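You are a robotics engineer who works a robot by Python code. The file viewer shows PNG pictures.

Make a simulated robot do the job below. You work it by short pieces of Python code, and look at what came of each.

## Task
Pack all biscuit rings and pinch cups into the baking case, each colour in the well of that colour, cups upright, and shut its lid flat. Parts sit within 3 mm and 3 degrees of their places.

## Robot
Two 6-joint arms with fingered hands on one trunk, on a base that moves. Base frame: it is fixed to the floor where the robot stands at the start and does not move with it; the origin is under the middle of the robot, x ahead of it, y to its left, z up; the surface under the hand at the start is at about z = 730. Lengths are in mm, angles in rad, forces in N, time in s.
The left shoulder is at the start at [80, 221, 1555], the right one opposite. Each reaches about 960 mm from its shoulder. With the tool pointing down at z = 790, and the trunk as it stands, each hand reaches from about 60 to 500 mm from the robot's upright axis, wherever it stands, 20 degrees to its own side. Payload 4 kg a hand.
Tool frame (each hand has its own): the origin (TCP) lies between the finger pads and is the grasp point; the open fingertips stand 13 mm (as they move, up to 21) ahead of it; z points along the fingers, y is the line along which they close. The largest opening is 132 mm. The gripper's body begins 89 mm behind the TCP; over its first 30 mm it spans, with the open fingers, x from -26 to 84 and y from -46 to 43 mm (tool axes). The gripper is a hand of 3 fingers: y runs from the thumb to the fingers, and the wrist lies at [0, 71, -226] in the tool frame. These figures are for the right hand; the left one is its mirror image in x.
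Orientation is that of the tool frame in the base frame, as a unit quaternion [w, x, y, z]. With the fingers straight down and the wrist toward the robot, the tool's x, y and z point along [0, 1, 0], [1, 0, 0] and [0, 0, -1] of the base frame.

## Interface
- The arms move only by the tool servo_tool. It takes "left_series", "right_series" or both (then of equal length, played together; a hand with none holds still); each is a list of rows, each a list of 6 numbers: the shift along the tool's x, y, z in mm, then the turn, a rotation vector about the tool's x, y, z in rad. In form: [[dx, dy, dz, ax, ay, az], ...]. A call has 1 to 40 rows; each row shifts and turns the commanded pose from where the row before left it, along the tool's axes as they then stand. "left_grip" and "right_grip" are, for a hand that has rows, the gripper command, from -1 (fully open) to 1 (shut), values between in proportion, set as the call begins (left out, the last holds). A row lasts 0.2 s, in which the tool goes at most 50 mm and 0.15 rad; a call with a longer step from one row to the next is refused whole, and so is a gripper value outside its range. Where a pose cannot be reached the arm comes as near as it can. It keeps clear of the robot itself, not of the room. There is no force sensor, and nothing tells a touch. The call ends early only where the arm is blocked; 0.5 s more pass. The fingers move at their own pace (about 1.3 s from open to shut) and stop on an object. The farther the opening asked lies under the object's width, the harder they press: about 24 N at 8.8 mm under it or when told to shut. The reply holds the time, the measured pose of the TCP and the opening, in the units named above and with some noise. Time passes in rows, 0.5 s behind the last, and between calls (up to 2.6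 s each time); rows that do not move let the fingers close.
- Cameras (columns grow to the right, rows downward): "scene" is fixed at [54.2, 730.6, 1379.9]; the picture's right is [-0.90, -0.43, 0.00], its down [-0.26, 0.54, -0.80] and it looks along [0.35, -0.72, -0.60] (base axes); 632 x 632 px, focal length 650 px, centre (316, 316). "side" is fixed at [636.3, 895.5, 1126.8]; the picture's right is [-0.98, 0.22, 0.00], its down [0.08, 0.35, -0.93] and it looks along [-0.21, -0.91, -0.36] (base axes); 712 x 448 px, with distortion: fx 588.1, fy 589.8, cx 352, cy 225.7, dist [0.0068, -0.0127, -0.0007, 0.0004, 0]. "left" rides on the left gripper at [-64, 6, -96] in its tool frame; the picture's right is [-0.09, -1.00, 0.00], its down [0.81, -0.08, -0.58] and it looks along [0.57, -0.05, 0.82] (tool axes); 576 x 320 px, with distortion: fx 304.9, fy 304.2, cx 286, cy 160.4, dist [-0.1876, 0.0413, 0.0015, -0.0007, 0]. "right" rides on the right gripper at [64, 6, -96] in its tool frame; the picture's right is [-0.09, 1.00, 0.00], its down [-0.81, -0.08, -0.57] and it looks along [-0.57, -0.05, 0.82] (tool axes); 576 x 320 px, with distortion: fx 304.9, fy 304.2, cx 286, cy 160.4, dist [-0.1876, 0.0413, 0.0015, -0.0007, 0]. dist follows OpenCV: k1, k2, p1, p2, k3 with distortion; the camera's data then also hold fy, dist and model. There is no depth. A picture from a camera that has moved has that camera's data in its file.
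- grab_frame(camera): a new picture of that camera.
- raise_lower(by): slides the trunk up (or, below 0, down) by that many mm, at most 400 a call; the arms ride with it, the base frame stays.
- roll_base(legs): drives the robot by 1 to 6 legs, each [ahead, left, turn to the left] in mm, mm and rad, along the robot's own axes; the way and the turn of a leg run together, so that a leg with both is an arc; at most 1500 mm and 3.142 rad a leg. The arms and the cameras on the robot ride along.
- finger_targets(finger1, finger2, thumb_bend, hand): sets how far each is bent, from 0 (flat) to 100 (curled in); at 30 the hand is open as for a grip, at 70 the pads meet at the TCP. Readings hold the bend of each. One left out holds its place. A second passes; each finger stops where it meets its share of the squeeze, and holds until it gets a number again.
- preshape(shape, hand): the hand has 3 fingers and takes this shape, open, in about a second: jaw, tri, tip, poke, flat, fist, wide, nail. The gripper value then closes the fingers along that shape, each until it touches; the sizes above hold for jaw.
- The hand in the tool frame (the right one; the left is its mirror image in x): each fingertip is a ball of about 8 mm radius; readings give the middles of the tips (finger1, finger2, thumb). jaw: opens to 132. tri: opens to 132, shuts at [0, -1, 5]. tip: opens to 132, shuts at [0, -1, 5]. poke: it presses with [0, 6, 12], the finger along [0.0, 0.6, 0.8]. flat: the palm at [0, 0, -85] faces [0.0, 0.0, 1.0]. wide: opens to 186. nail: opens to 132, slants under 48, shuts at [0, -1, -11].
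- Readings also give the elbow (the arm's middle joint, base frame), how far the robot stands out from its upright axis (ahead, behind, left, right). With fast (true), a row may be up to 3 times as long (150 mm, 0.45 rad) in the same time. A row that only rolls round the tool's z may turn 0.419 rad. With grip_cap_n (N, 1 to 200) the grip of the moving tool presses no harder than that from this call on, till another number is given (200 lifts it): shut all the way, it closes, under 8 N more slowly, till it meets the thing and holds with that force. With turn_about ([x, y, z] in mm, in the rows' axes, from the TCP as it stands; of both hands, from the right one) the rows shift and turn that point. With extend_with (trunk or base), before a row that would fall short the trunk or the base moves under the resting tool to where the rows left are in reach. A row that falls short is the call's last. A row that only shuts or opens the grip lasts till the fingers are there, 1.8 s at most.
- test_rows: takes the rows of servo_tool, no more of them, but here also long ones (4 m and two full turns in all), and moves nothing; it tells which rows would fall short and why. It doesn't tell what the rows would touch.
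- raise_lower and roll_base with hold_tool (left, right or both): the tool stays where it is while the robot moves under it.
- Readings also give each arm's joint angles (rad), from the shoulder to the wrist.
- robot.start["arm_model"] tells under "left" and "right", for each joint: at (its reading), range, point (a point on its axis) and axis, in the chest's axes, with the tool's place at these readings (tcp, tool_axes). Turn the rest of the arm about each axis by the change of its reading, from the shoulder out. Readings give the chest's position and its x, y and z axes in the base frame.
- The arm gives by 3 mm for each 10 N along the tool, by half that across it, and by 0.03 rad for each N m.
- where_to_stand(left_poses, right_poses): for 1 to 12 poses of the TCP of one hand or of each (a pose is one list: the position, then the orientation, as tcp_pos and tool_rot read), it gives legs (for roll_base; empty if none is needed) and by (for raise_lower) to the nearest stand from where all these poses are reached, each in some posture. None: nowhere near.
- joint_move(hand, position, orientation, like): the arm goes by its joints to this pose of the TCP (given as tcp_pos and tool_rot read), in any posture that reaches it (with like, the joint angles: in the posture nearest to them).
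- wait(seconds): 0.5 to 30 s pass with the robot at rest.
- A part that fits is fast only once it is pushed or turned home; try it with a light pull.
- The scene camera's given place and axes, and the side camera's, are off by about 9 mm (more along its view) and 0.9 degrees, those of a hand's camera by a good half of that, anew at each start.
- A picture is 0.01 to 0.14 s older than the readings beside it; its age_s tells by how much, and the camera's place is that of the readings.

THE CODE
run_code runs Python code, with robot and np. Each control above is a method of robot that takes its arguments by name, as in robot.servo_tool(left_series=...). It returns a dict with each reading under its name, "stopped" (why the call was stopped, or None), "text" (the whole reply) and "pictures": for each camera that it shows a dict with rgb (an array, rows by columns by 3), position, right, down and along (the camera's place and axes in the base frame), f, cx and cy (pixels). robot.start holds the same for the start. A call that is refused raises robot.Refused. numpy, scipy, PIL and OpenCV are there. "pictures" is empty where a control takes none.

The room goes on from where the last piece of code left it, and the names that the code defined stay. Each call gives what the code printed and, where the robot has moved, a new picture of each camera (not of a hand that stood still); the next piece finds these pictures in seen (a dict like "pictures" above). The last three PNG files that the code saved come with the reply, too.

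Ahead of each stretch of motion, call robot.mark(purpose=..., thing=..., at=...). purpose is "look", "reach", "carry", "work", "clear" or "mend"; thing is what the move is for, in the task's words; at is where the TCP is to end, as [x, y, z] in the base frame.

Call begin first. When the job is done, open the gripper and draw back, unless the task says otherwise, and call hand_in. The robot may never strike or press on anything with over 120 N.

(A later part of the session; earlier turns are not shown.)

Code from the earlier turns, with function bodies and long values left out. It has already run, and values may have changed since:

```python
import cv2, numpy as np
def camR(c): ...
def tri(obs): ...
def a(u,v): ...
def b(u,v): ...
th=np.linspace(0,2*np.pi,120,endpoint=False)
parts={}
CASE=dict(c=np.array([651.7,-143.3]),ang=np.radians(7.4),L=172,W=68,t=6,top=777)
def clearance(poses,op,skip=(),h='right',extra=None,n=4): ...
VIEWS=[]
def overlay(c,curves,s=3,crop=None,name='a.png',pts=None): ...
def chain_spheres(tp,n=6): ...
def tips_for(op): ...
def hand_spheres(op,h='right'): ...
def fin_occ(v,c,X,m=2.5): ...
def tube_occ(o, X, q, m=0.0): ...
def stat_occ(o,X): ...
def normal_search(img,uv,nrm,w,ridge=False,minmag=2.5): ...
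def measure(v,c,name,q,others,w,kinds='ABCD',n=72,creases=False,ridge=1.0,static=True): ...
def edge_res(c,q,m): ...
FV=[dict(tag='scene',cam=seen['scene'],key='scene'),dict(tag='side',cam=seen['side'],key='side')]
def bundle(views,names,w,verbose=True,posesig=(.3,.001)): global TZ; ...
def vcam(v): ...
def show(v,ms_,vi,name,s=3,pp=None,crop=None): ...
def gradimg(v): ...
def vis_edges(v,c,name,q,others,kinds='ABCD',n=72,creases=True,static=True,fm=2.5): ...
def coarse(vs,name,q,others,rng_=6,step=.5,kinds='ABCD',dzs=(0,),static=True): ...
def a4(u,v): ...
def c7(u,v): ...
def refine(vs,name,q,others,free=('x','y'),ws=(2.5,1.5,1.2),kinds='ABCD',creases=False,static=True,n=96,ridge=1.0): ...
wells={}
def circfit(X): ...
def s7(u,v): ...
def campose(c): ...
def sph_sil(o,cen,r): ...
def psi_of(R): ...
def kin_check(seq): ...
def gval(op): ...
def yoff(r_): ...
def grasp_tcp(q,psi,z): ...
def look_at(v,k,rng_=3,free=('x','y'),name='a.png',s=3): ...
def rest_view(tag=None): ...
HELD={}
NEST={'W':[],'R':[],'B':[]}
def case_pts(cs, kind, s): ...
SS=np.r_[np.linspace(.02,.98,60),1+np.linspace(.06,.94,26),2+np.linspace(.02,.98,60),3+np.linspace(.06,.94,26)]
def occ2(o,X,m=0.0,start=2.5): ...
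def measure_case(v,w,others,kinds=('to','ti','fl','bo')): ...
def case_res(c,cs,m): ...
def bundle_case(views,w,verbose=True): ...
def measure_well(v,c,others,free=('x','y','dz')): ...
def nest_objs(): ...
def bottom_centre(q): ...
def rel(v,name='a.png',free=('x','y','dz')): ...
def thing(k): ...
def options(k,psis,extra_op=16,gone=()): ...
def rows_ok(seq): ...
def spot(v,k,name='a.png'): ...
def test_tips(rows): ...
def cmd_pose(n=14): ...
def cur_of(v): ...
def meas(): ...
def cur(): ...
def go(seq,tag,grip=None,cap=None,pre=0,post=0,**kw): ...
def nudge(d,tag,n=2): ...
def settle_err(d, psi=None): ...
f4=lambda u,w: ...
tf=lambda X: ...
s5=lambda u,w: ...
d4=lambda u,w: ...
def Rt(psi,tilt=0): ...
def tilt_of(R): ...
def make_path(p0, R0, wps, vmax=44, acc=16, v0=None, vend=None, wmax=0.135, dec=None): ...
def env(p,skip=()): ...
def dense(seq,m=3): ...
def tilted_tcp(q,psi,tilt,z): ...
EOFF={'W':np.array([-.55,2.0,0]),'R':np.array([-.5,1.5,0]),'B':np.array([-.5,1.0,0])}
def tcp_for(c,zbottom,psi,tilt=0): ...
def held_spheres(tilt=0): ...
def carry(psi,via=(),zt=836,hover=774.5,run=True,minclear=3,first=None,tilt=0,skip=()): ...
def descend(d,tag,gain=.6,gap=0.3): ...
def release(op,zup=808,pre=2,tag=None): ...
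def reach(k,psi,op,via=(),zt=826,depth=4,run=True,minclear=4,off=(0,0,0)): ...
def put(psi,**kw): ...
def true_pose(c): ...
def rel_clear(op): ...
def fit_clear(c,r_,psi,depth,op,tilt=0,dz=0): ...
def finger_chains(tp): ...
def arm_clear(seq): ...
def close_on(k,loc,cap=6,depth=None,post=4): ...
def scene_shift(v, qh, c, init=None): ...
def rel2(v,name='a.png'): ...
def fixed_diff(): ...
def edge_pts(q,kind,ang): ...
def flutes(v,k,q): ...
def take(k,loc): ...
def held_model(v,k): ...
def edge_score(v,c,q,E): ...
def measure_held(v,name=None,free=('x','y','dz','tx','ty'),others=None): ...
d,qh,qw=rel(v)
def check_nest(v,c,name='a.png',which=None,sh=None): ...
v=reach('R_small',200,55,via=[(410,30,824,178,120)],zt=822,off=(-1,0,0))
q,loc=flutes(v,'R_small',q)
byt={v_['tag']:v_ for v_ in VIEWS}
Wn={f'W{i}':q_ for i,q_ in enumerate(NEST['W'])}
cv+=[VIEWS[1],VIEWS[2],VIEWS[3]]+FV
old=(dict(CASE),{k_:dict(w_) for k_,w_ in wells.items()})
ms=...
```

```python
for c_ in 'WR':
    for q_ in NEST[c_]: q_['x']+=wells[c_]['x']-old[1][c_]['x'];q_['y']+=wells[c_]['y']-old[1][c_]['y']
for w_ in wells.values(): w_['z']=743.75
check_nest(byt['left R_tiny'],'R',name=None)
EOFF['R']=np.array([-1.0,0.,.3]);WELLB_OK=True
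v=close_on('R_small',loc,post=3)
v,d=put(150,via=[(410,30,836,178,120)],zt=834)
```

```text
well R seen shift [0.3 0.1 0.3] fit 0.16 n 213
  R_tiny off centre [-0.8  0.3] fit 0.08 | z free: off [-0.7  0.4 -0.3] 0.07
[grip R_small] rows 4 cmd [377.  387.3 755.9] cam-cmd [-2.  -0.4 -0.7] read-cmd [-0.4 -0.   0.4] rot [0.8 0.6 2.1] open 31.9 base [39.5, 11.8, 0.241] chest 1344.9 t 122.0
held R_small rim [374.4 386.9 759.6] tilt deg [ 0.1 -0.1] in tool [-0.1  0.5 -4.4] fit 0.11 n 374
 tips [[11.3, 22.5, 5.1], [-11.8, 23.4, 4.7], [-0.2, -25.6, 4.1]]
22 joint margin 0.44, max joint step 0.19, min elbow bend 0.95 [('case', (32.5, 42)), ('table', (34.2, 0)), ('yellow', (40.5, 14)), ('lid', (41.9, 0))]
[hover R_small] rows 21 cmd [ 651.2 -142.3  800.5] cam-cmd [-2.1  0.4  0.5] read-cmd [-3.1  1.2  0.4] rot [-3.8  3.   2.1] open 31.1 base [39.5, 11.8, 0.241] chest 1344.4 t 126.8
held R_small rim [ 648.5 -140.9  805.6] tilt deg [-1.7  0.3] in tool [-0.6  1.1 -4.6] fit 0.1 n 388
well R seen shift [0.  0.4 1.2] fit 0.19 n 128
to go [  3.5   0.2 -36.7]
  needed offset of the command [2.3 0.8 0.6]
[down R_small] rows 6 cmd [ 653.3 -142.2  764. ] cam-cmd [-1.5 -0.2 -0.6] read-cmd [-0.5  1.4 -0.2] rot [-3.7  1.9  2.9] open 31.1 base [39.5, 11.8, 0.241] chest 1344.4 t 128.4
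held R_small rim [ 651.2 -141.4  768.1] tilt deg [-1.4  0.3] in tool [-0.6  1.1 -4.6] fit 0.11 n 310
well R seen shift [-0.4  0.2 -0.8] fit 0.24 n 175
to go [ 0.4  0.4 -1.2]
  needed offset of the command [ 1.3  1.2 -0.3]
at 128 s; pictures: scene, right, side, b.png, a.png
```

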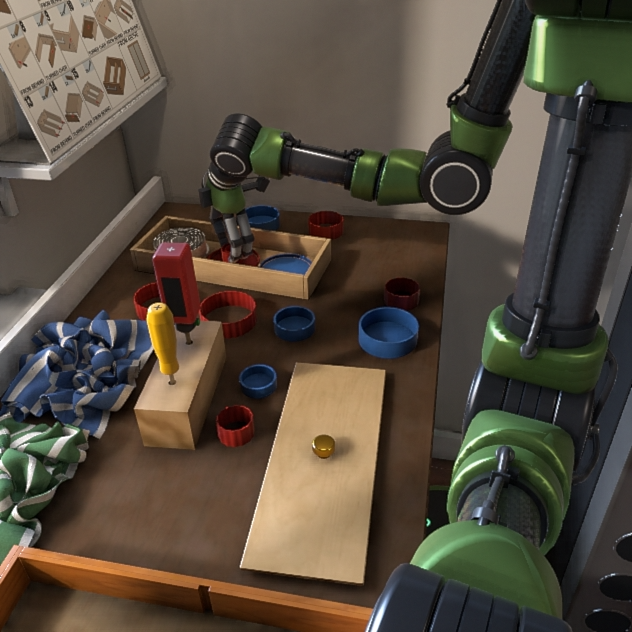

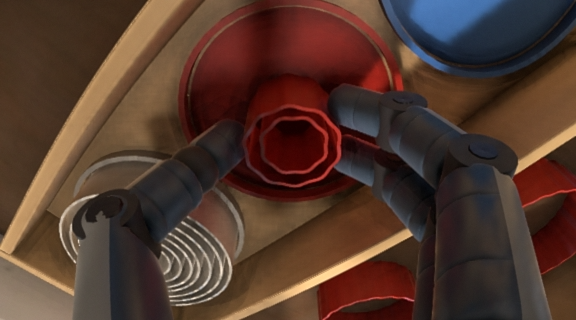

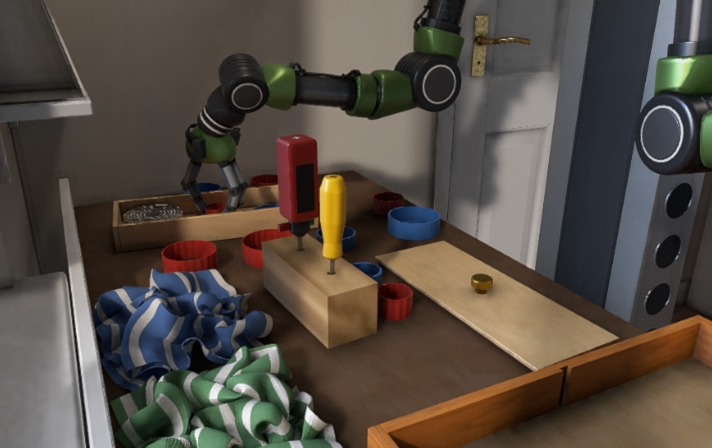

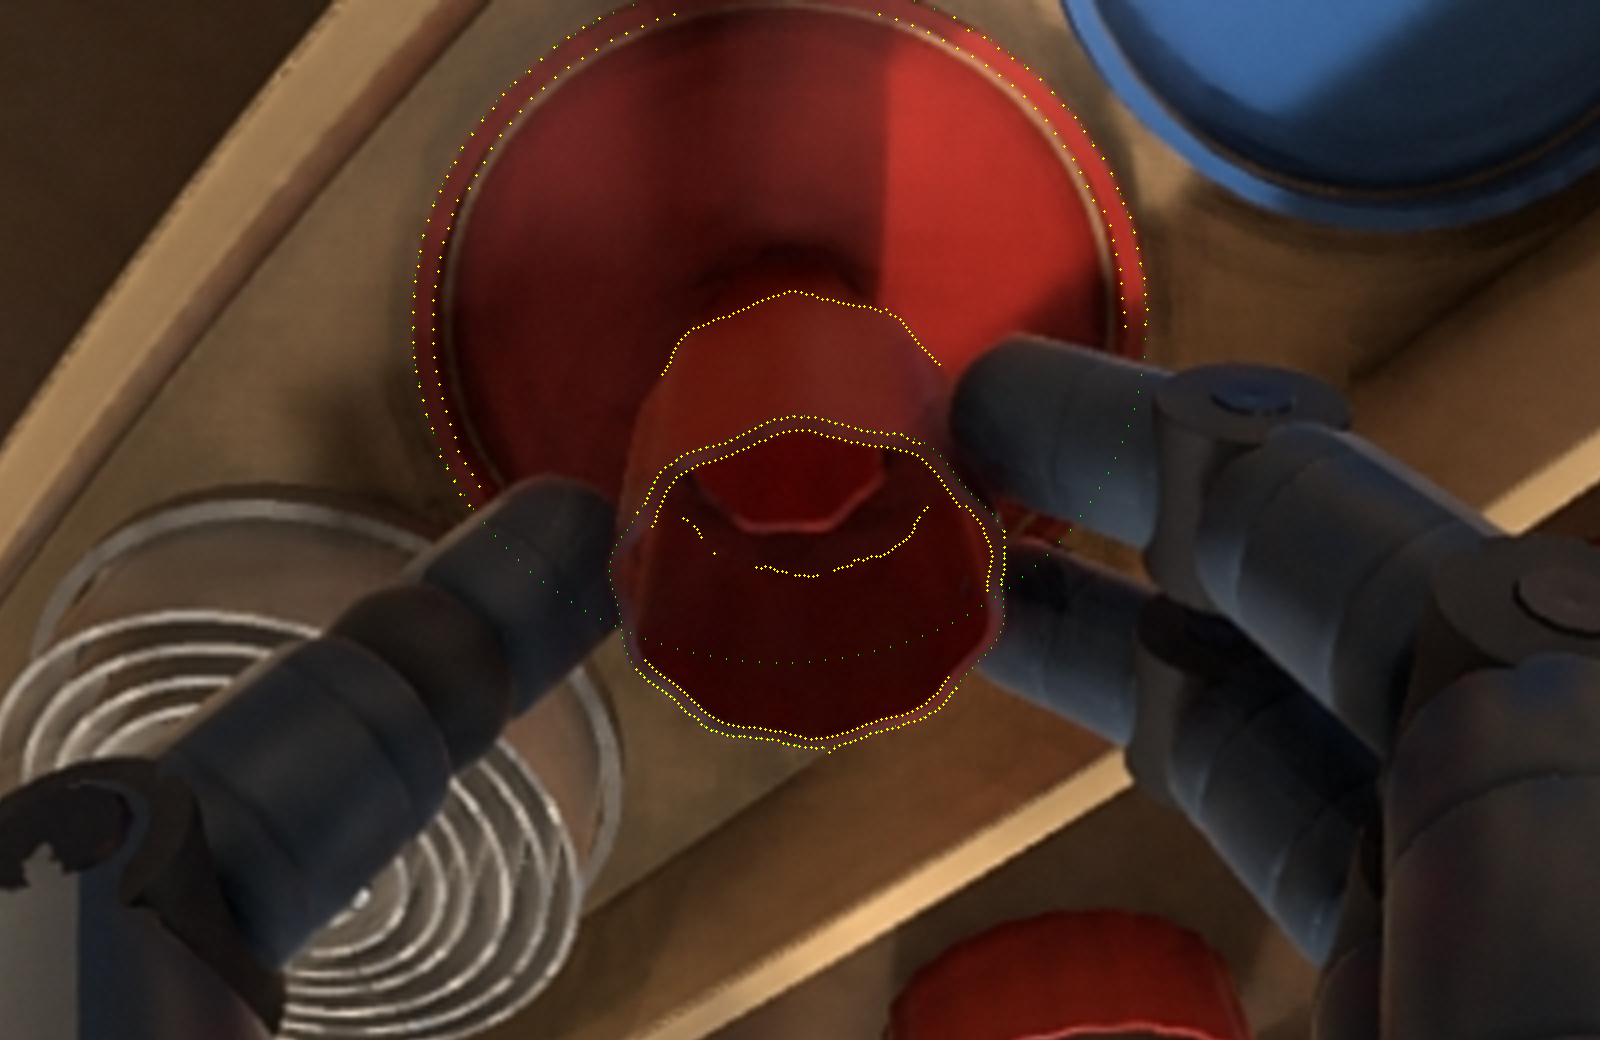

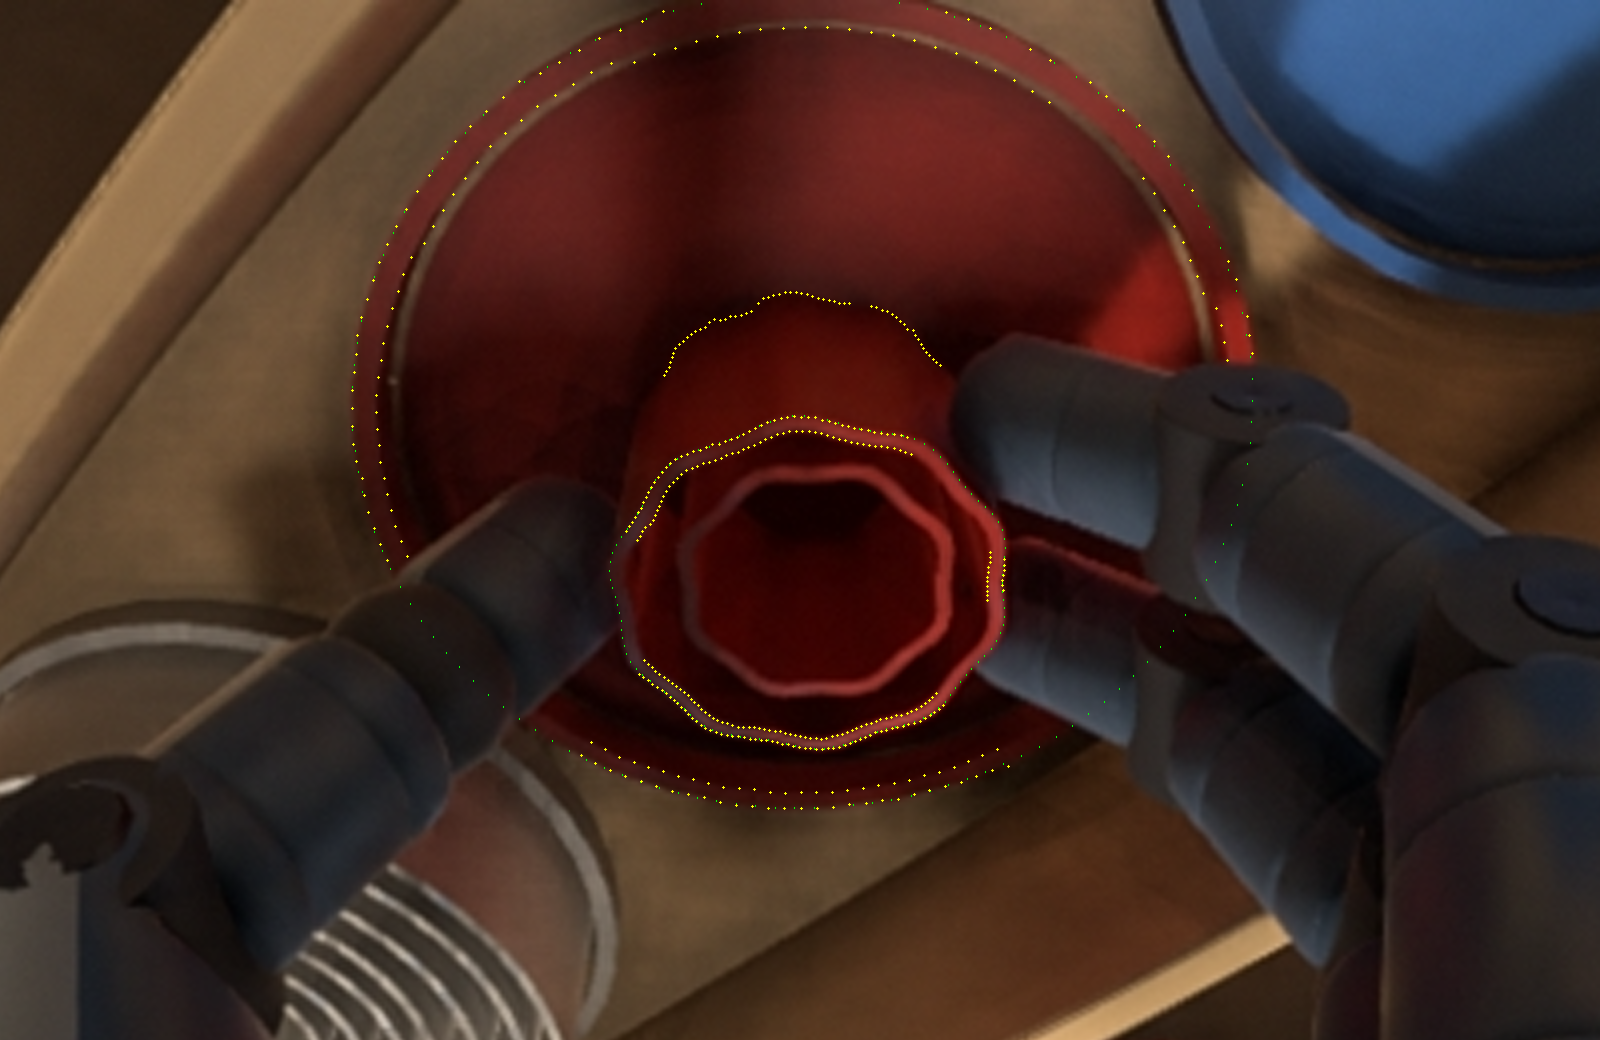

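```python
v=release(62)
assert check_nest(v,'R',name='b.png')<1.7
V1=vcam(VIEWS[1]);Sc=vcam(FV[0]);Dc=vcam(FV[1])
for nm,obs in {'nearR top':[(Sc,b(472,288)),(Dc,c_(922,459)) if callable(c_) else (Dc,(70+922.5/3-.5,130+459.5/3-.5))],
  'farR top':[(Sc,a(604,605)),(V1,a4(1130,957))],'farR bot':[(Sc,a(624,745)),(V1,a4(1110,848))],'farL top':[(Dc,(70+577.5/3-.5,130+338.5/3-.5)),(V1,a4(1058,1043))]}.items():
    X,e=tri(obs);print(nm,X.round(1),e)
q=parts['R_med']
for psi in(105,120,130,140):
    for tilt in(0,6):
        g=tilted_tcp(q,psi,tilt,756);seq=[(g+[0,0,dz],Rt(psi,tilt)) for dz in(0,20,45,65)]
        print(psi,tilt,kin_check(seq)[:20],clearance(seq,62,skip=['R_med'],n=4))
for psi in(235,245,255):
    g=tilted_tcp(q,psi,0,756);seq=[(g+[0,0,dz],Rt(psi,0)) for dz in(0,20,45,65)];print(psi,kin_check(seq)[:20],clearance(seq,62,skip=['R_med'],n=4))
```

```text
[left R_small] rows 6 cmd [ 653.3 -142.2  808. ] cam-cmd [-1.7  0.   1. ] read-cmd [-1.1 -0.9  0. ] rot [-2.5  1.3  2. ] open 62.8 base [39.5, 11.8, 0.241] chest 1344.4 t 131.1
well R seen shift [-0.5  0.9  1.4] fit 0.13 n 221
  R_tiny off centre [-0.7  0.3] fit 0.1 | z free: off [-0.7  0.3 -0.1] 0.11
  R_small off centre [ 0.2 -0.3] fit 0.12 | z free: off [ 0.2 -0.2 -0.2] 0.13
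nearR top [460.4 272.5 798.3] [array([0., 0.]), array([-0., -0.])]
farR top [522.4  93.8 799.9] [array([0.2, 0.1]), array([-0.1,  0.1])]
farR bot [521.4  94.7 732.3] [array([0.2, 0.1]), array([-0.1,  0.1])]
farL top [586.9 116.6 798.5] [array([0.2, 0.1]), array([-0.1,  0.1])]
105 0 joint margin -0.23,  [('table', (10.8, 0)), ('yellow', (11.5, 0)), ('B_small', (19.6, 0)), ('block', (24.4, 0))]
105 6 joint margin -0.26,  [('table', (6.3, 0)), ('yellow', (16.3, 0)), ('B_small', (21.7, 0)), ('block', (25.3, 0))]
120 0 joint margin -0.11,  [('table', (10.8, 0)), ('yellow', (15.9, 0)), ('B_small', (23.3, 0)), ('block', (25.2, 0))]
120 6 joint margin -0.13,  [('table', (6.3, 0)), ('B_small', (25.1, 0)), ('yellow', (25.5, 0)), ('block', (26.8, 0))]
130 0 joint margin -0.02,  [('table', (10.8, 0)), ('block', (15.4, 0)), ('yellow', (20.9, 0)), ('lid', (23.2, 0))]
130 6 joint margin -0.04,  [('table', (6.3, 0)), ('block', (18.3, 0)), ('lid', (21.6, 0)), ('yellow', (29.5, 0))]
140 0 joint margin 0.08, m [('block', (6.4, 0)), ('table', (10.8, 0)), ('lid', (18.4, 0)), ('yellow', (21.5, 0))]
140 6 joint margin 0.06, m [('table', (6.3, 0)), ('block', (10.4, 0)), ('lid', (16.4, 0)), ('yellow', (31.2, 0))]
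235 joint margin -0.08,  [('block', (-10.5, 0)), ('table', (10.8, 0)), ('lid', (12.4, 0)), ('yellow', (21.8, 0))]
245 joint margin 0.01, m [('block', (-1.2, 0)), ('table', (10.8, 0)), ('lid', (15.3, 0)), ('yellow', (15.4, 0))]
255 joint margin 0.21, m [('yellow', (4.0, 0)), ('block', (8.8, 0)), ('table', (10.8, 0)), ('lid', (19.2, 0))]
at 131 s; pictures: scene, right, side, b.png
```

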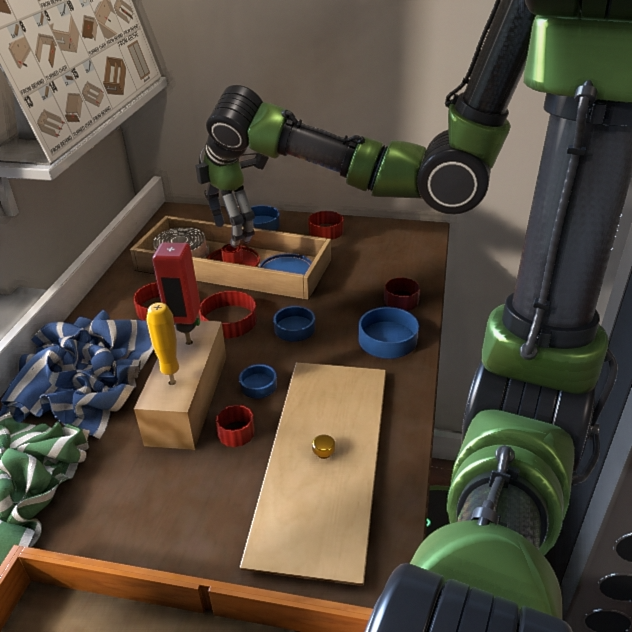

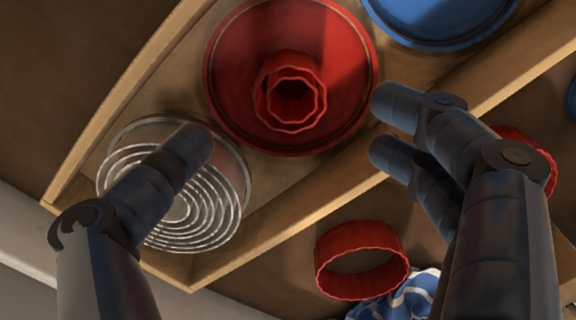

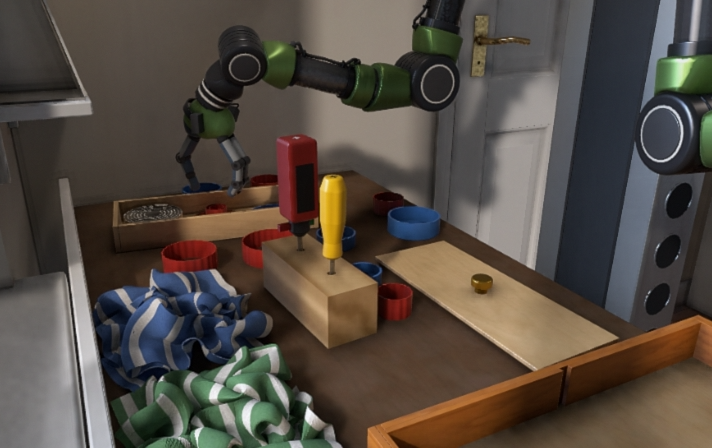

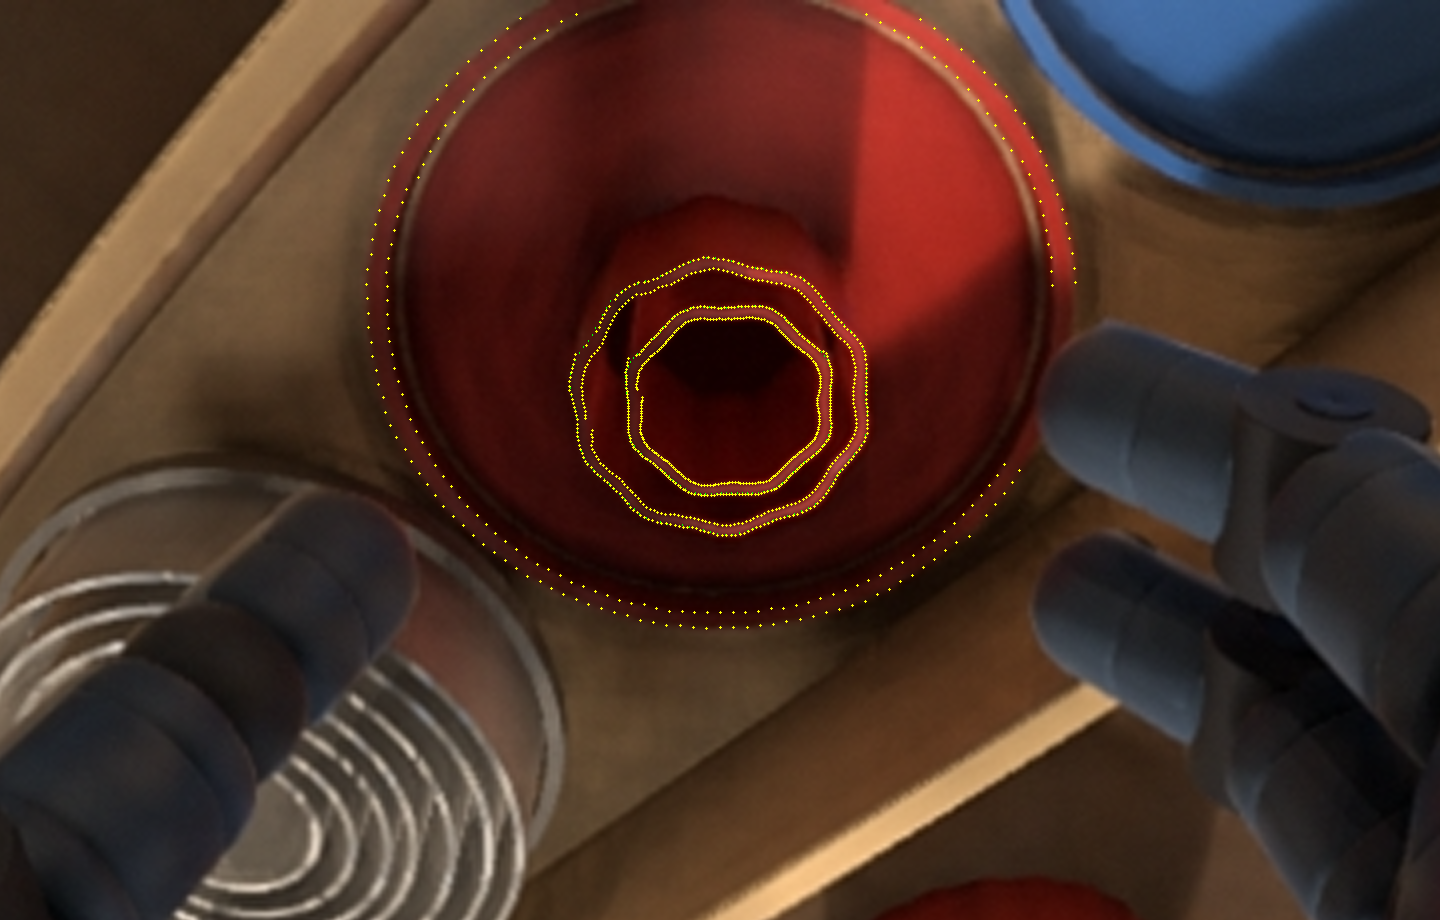

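```python
via=[(440,20,822,158,100),(410,160,808,148,40)]
p,R=cur();g=grasp_tcp(parts['R_med'],140,756)+[0,0,0]
seq=make_path(p,R,via+[(g[0]-2,g[1],803,140,20),(*g,140)],vend=(10,14),dec=12)
cl=clearance(dense(seq),62,skip=['R_med'],n=6);print(len(seq),kin_check(seq),cl,arm_clear(seq));rows_ok(seq)
assert cl[0][1][0]>5
robot.mark(purpose='reach',thing='red biscuit ring',at=g.round().tolist())
v=go(seq,'at R_med')
q,loc,e=spot(v,'R_med');q,loc=flutes(v,'R_med',q)
```

```text
17 joint margin 0.12, max joint step 0.15, min elbow bend 1.30 [('block', (6.5, 48)), ('table', (10.8, 48)), ('case', (18.3, 6)), ('lid', (18.3, 48)), ('yellow', (21.7, 48)), ('B_small', (34.4, 48))] [('yellow', 81, 16), ('redtool', 118, 7), ('block', 145, 16)]
[at R_med] rows 16 cmd [425.1 225.6 756. ] cam-cmd [-1.1  1.6 -0.1] read-cmd [-1.3  1.7  1. ] rot [-4.4 -0.6  1.7] open 62.9 base [39.4, 11.8, 0.243] chest 1345.5 t 134.7
R_med seen shift [-0.4 -0.  -1.2] fit 0.54 n 142 rim centre in tool [ 1.  -1.1 -2.8]
 flutes 14 A 0.42 r 24.26 t 1.47 fit 0.1 z 758.9 loc [ 1.2 -1.  -3. ]
at 135 s; pictures: scene, right, side, a.png
```

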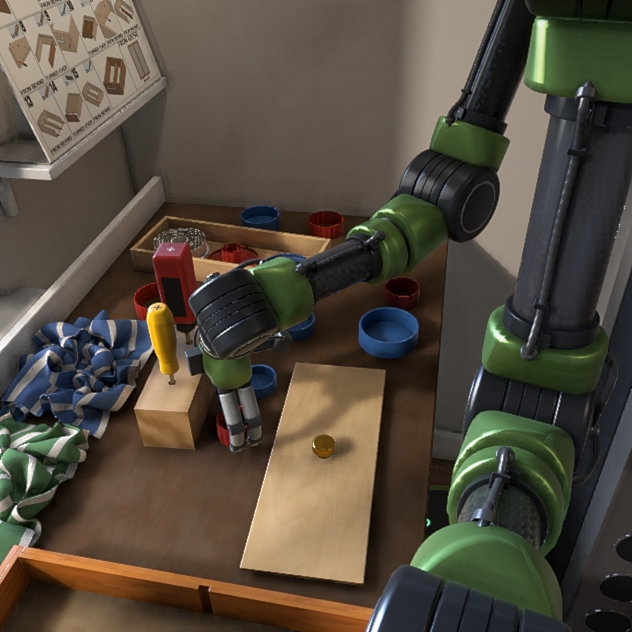

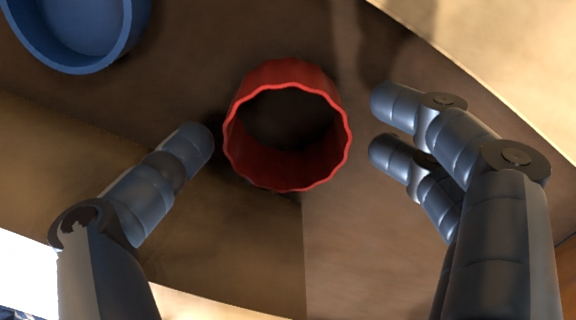

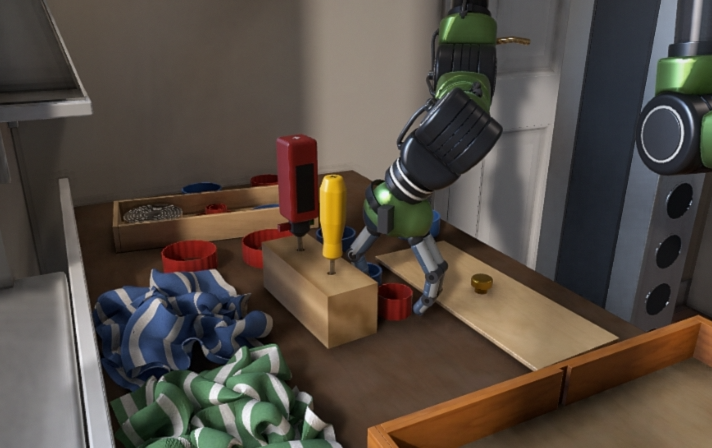

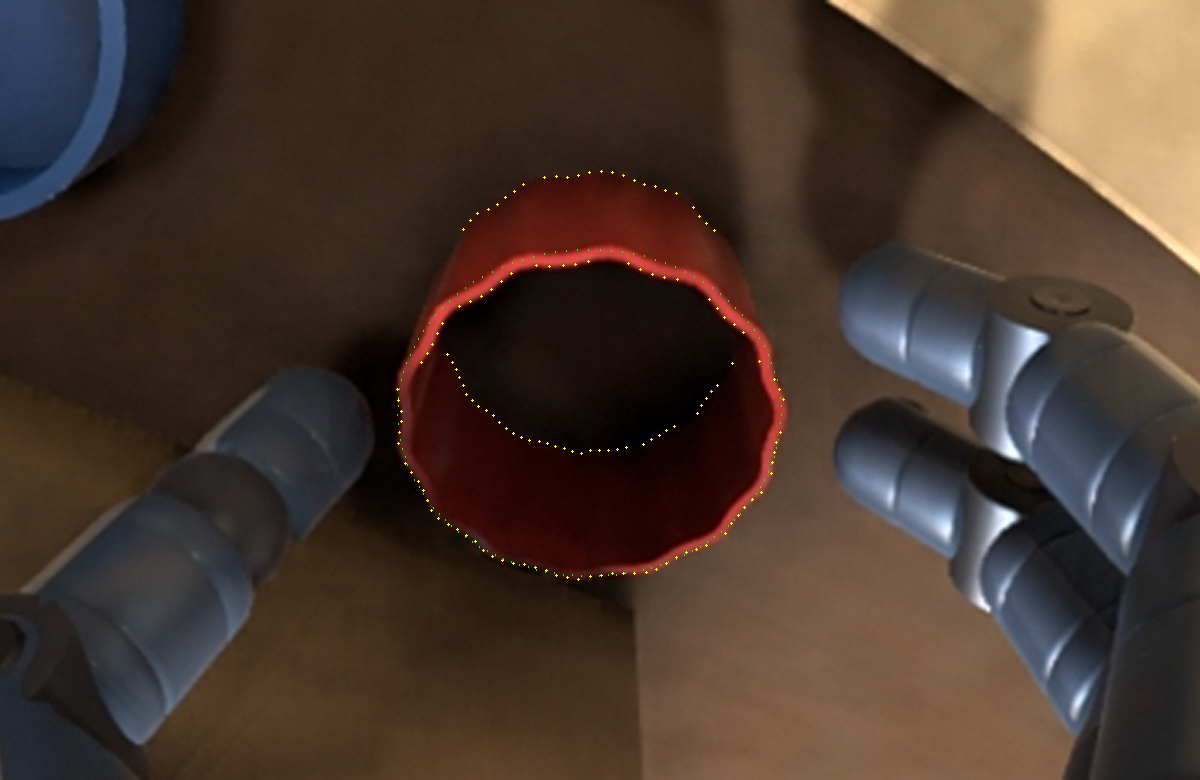

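```python
v=close_on('R_med',loc,post=3)
print(HELD)
p,R=cur()
print(p)
import inspect
```

```text
[grip R_med] rows 4 cmd [425.7 224.  756. ] cam-cmd [-1.4  2.   0.4] read-cmd [-1.5  3.5 -0.4] rot [-4.3 -0.7  1.8] open 42.2 base [39.5, 11.8, 0.241] chest 1345.5 t 136.1
held R_med rim [423.5 226.6 759.7] tilt deg [-0.8 -0.2] in tool [ 0.   0.9 -3.3] fit 0.08 n 437
 tips [[12.2, 29.2, 5.3], [-12.4, 29.1, 5.3], [0.3, -29.8, 3.9]]
{'k': 'R_med', 'q': {'x': np.float64(424.44993309793483), 'y': np.float64(225.72487421127875), 'z': 759.9, 'r': np.float64(24.26015204945435), 't': np.float64(1.4725257719358433), 'zb': np.float64(729.8501229862364), 'n': 14, 'A': np.float64(0.4195908091269165), 'ph': np.float64(-0.21756712392199207)}, 'loc': array([ 0.00953351,  0.88469482, -3.28756201]), 'h': np.float64(30.049877013763535), 'psi0': np.float64(140.072237735103)}
[425.65266983 223.95433561 756.        ]
at 136 s; pictures: scene, right, side
```

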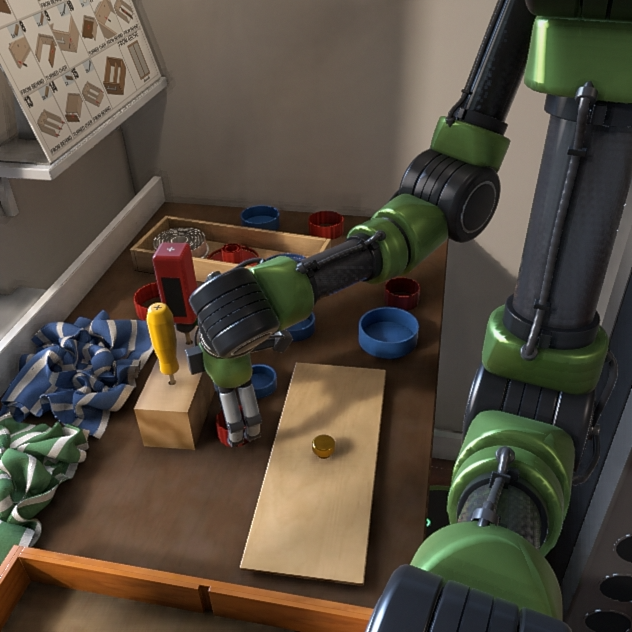

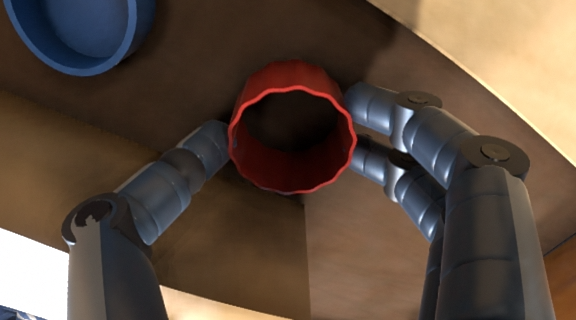

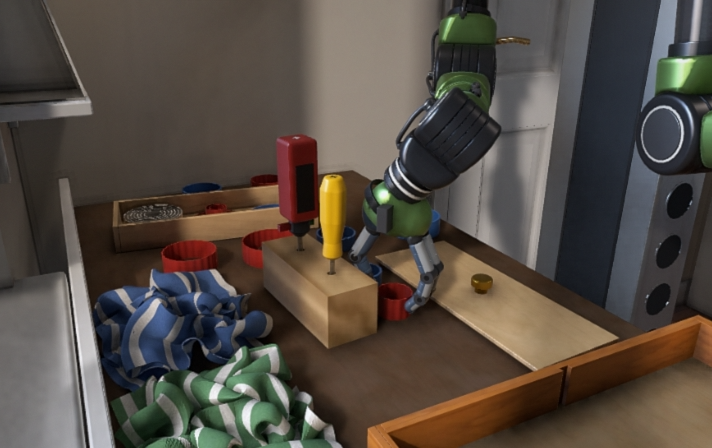

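```python
x,y,z=cur()[0]
r_=carry(150,first=[(x-2,y,808,140,20)],via=[(410,160,820,148,40),(440,20,834,158,100)],zt=834,run=False)
print(type(r_))
```

```text
18 joint margin 0.11, max joint step 0.17, min elbow bend 1.31 [('block', (19.8, 0)), ('yellow', (22.6, 0)), ('case', (30.9, 45)), ('table', (32.1, 0))]
<class 'list'>
at 136 s; pictures: scene, side
```

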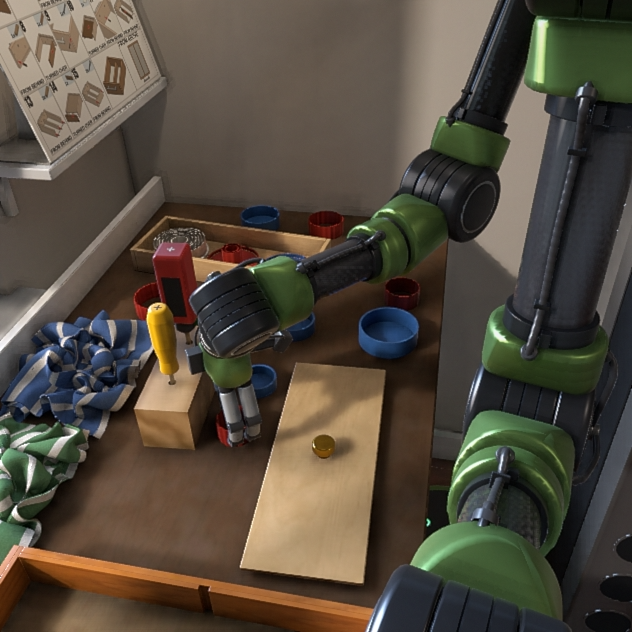

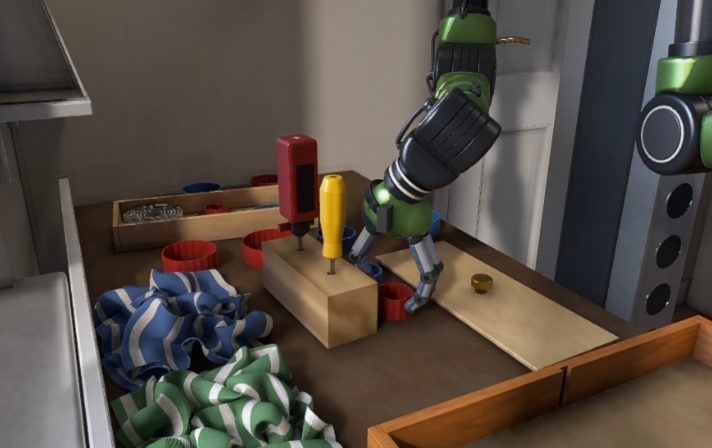

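```python
v,d=put(150,first=[(x-2,y,808,140,20)],via=[(410,160,820,148,40),(440,20,834,158,100)],zt=834)
print(d)
```

```text
18 joint margin 0.11, max joint step 0.17, min elbow bend 1.31 [('block', (19.8, 0)), ('yellow', (22.6, 0)), ('case', (30.9, 45)), ('table', (32.1, 0))]
[hover R_med] rows 17 cmd [ 651.6 -142.4  801.6] cam-cmd [-1.4 -2.2 -0.1] read-cmd [-1.5 -1.  -0.7] rot [ 0.  -0.3  2.6] open 41.7 base [39.5, 11.8, 0.241] chest 1344.6 t 140.0
held R_med rim [ 648.8 -143.4  805. ] tilt deg [-1.3  0.4] in tool [-0.4  1.8 -3.5] fit 0.13 n 393
well R seen shift [ 0.1 -0.3  0.4] fit 0.43 n 124
to go [  3.2   1.8 -36.9]
  needed offset of the command [1.7 2.6 0.5]
[down R_med] rows 6 cmd [ 653.5 -141.3  765. ] cam-cmd [-1.8  1.7  1.9] read-cmd [-0.2  2.   0.7] rot [ 1.  -1.5  1.2] open 41.7 base [39.5, 11.8, 0.241] chest 1344.6 t 141.5
held R_med rim [ 650.4 -138.4  770.4] tilt deg [-1.   0.3] in tool [-0.4  1.7 -3.5] fit 0.11 n 343
well R seen shift [-0.   1.   0.4] fit 0.22 n 132
to go [ 1.5 -2.  -2.3]
  needed offset of the command [ 1.9 -0.1 -1.5]
[ 1.47609973 -1.9900336  -2.33287473]
at 141 s; pictures: scene, right, side, b.png, a.png
```

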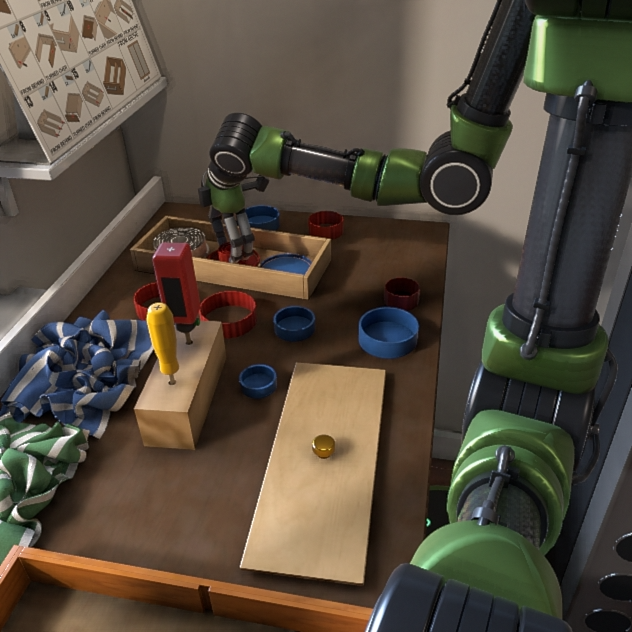

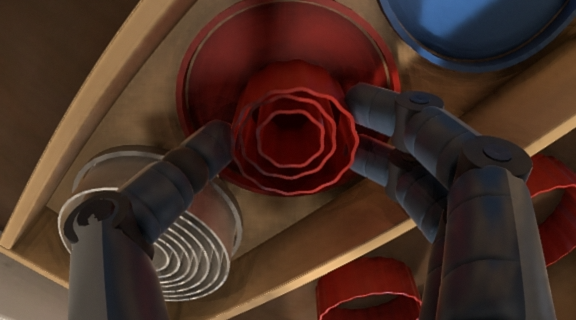

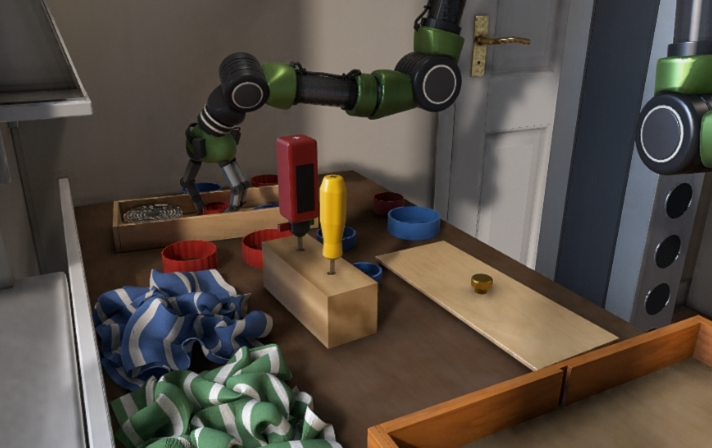

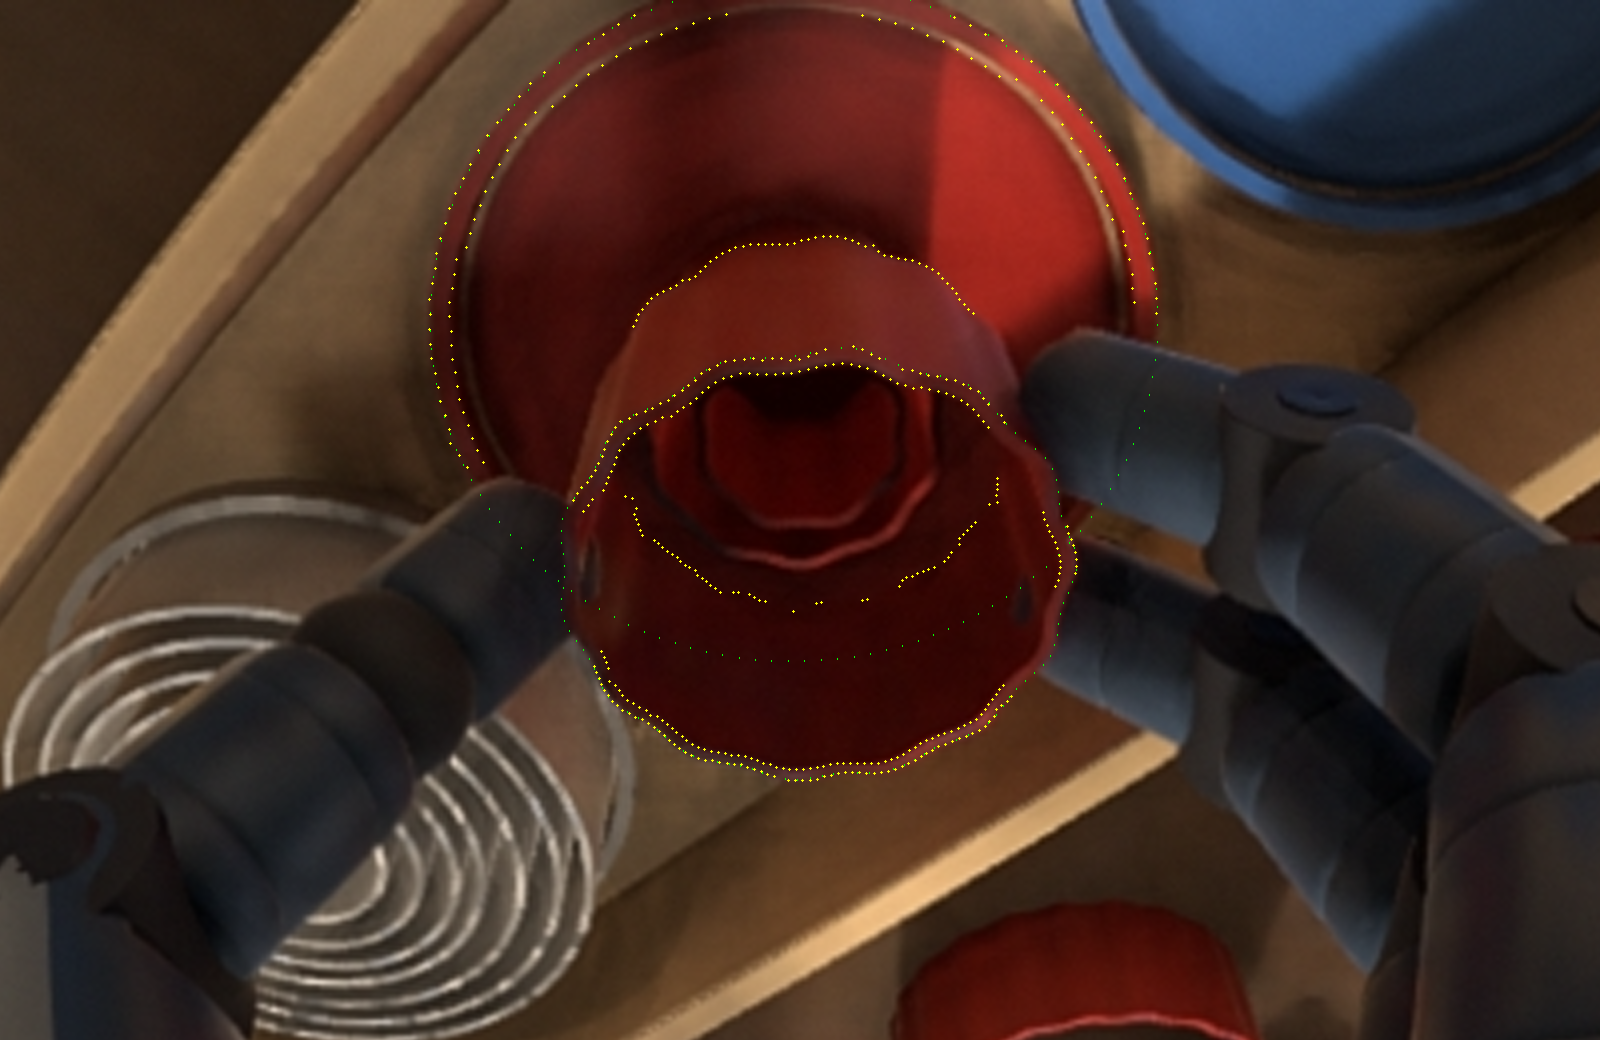

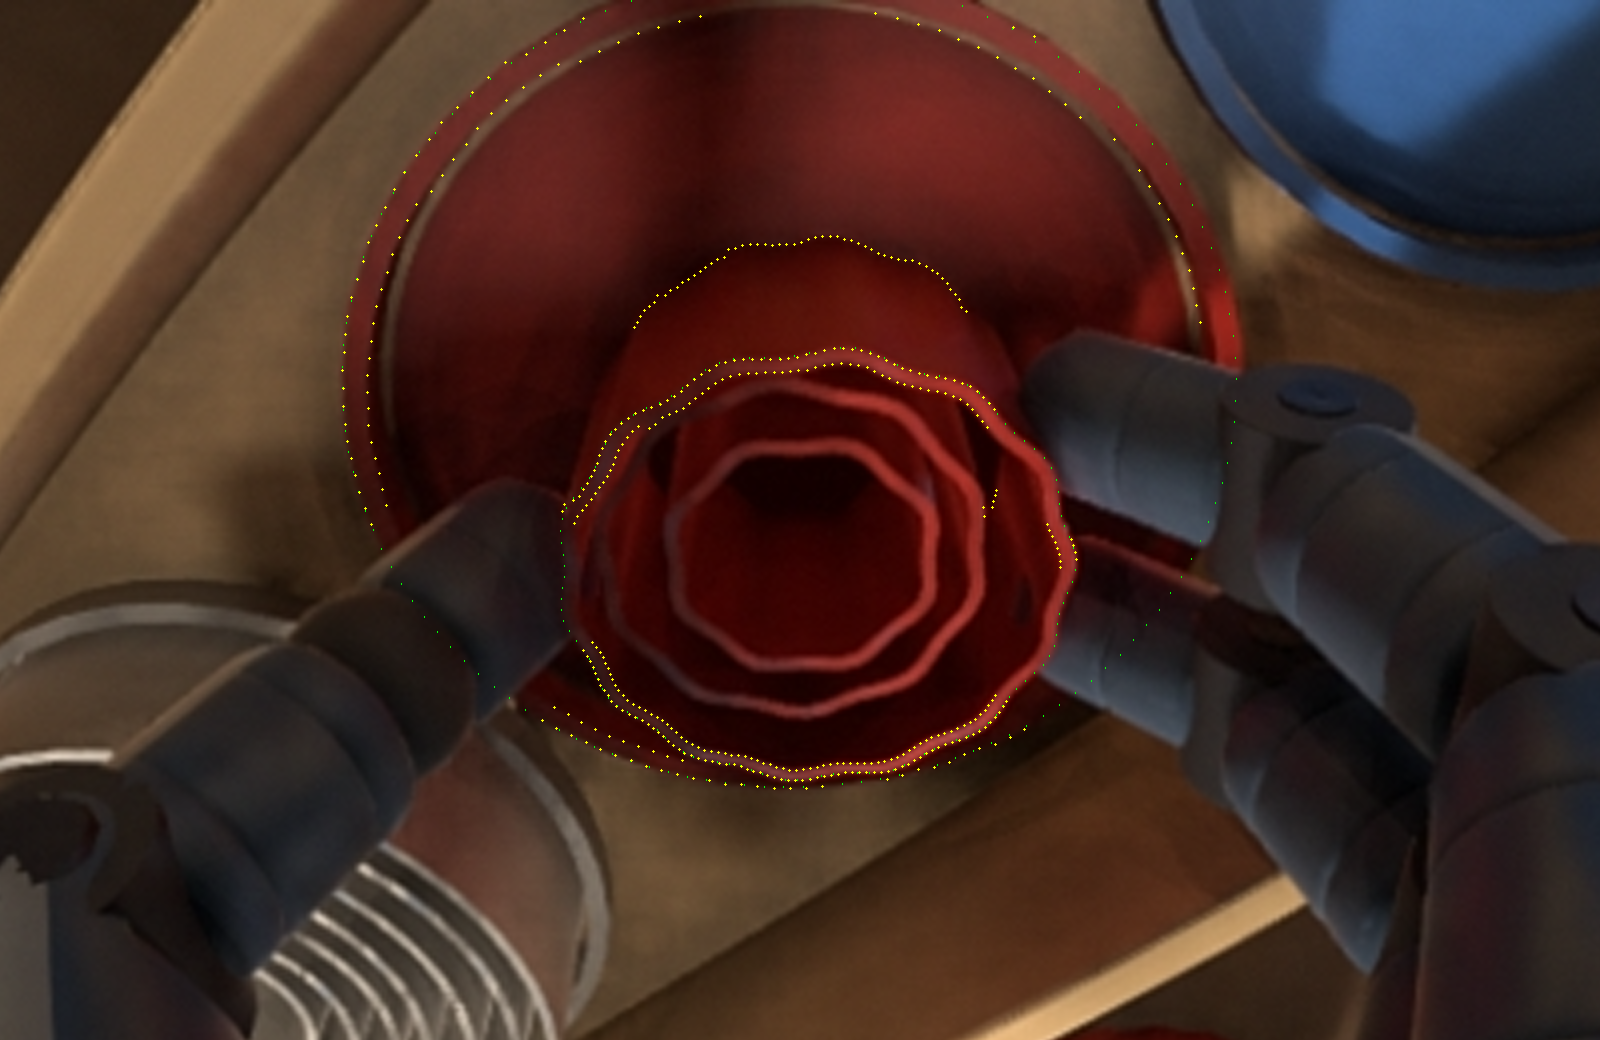

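```python
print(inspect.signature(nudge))
v=nudge(np.array([1.2,-1.6,-1.8]),'seat R_med')
d,qh,qw=rel(v)
```

```text
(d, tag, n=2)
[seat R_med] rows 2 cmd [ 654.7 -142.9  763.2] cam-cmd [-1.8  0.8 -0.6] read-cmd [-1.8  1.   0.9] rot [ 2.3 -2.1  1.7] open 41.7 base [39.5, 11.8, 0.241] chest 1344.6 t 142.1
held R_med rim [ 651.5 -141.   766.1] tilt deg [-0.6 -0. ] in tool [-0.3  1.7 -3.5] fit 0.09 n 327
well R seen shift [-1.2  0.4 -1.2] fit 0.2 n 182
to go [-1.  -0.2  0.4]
at 142 s; pictures: scene, side, a.png
```

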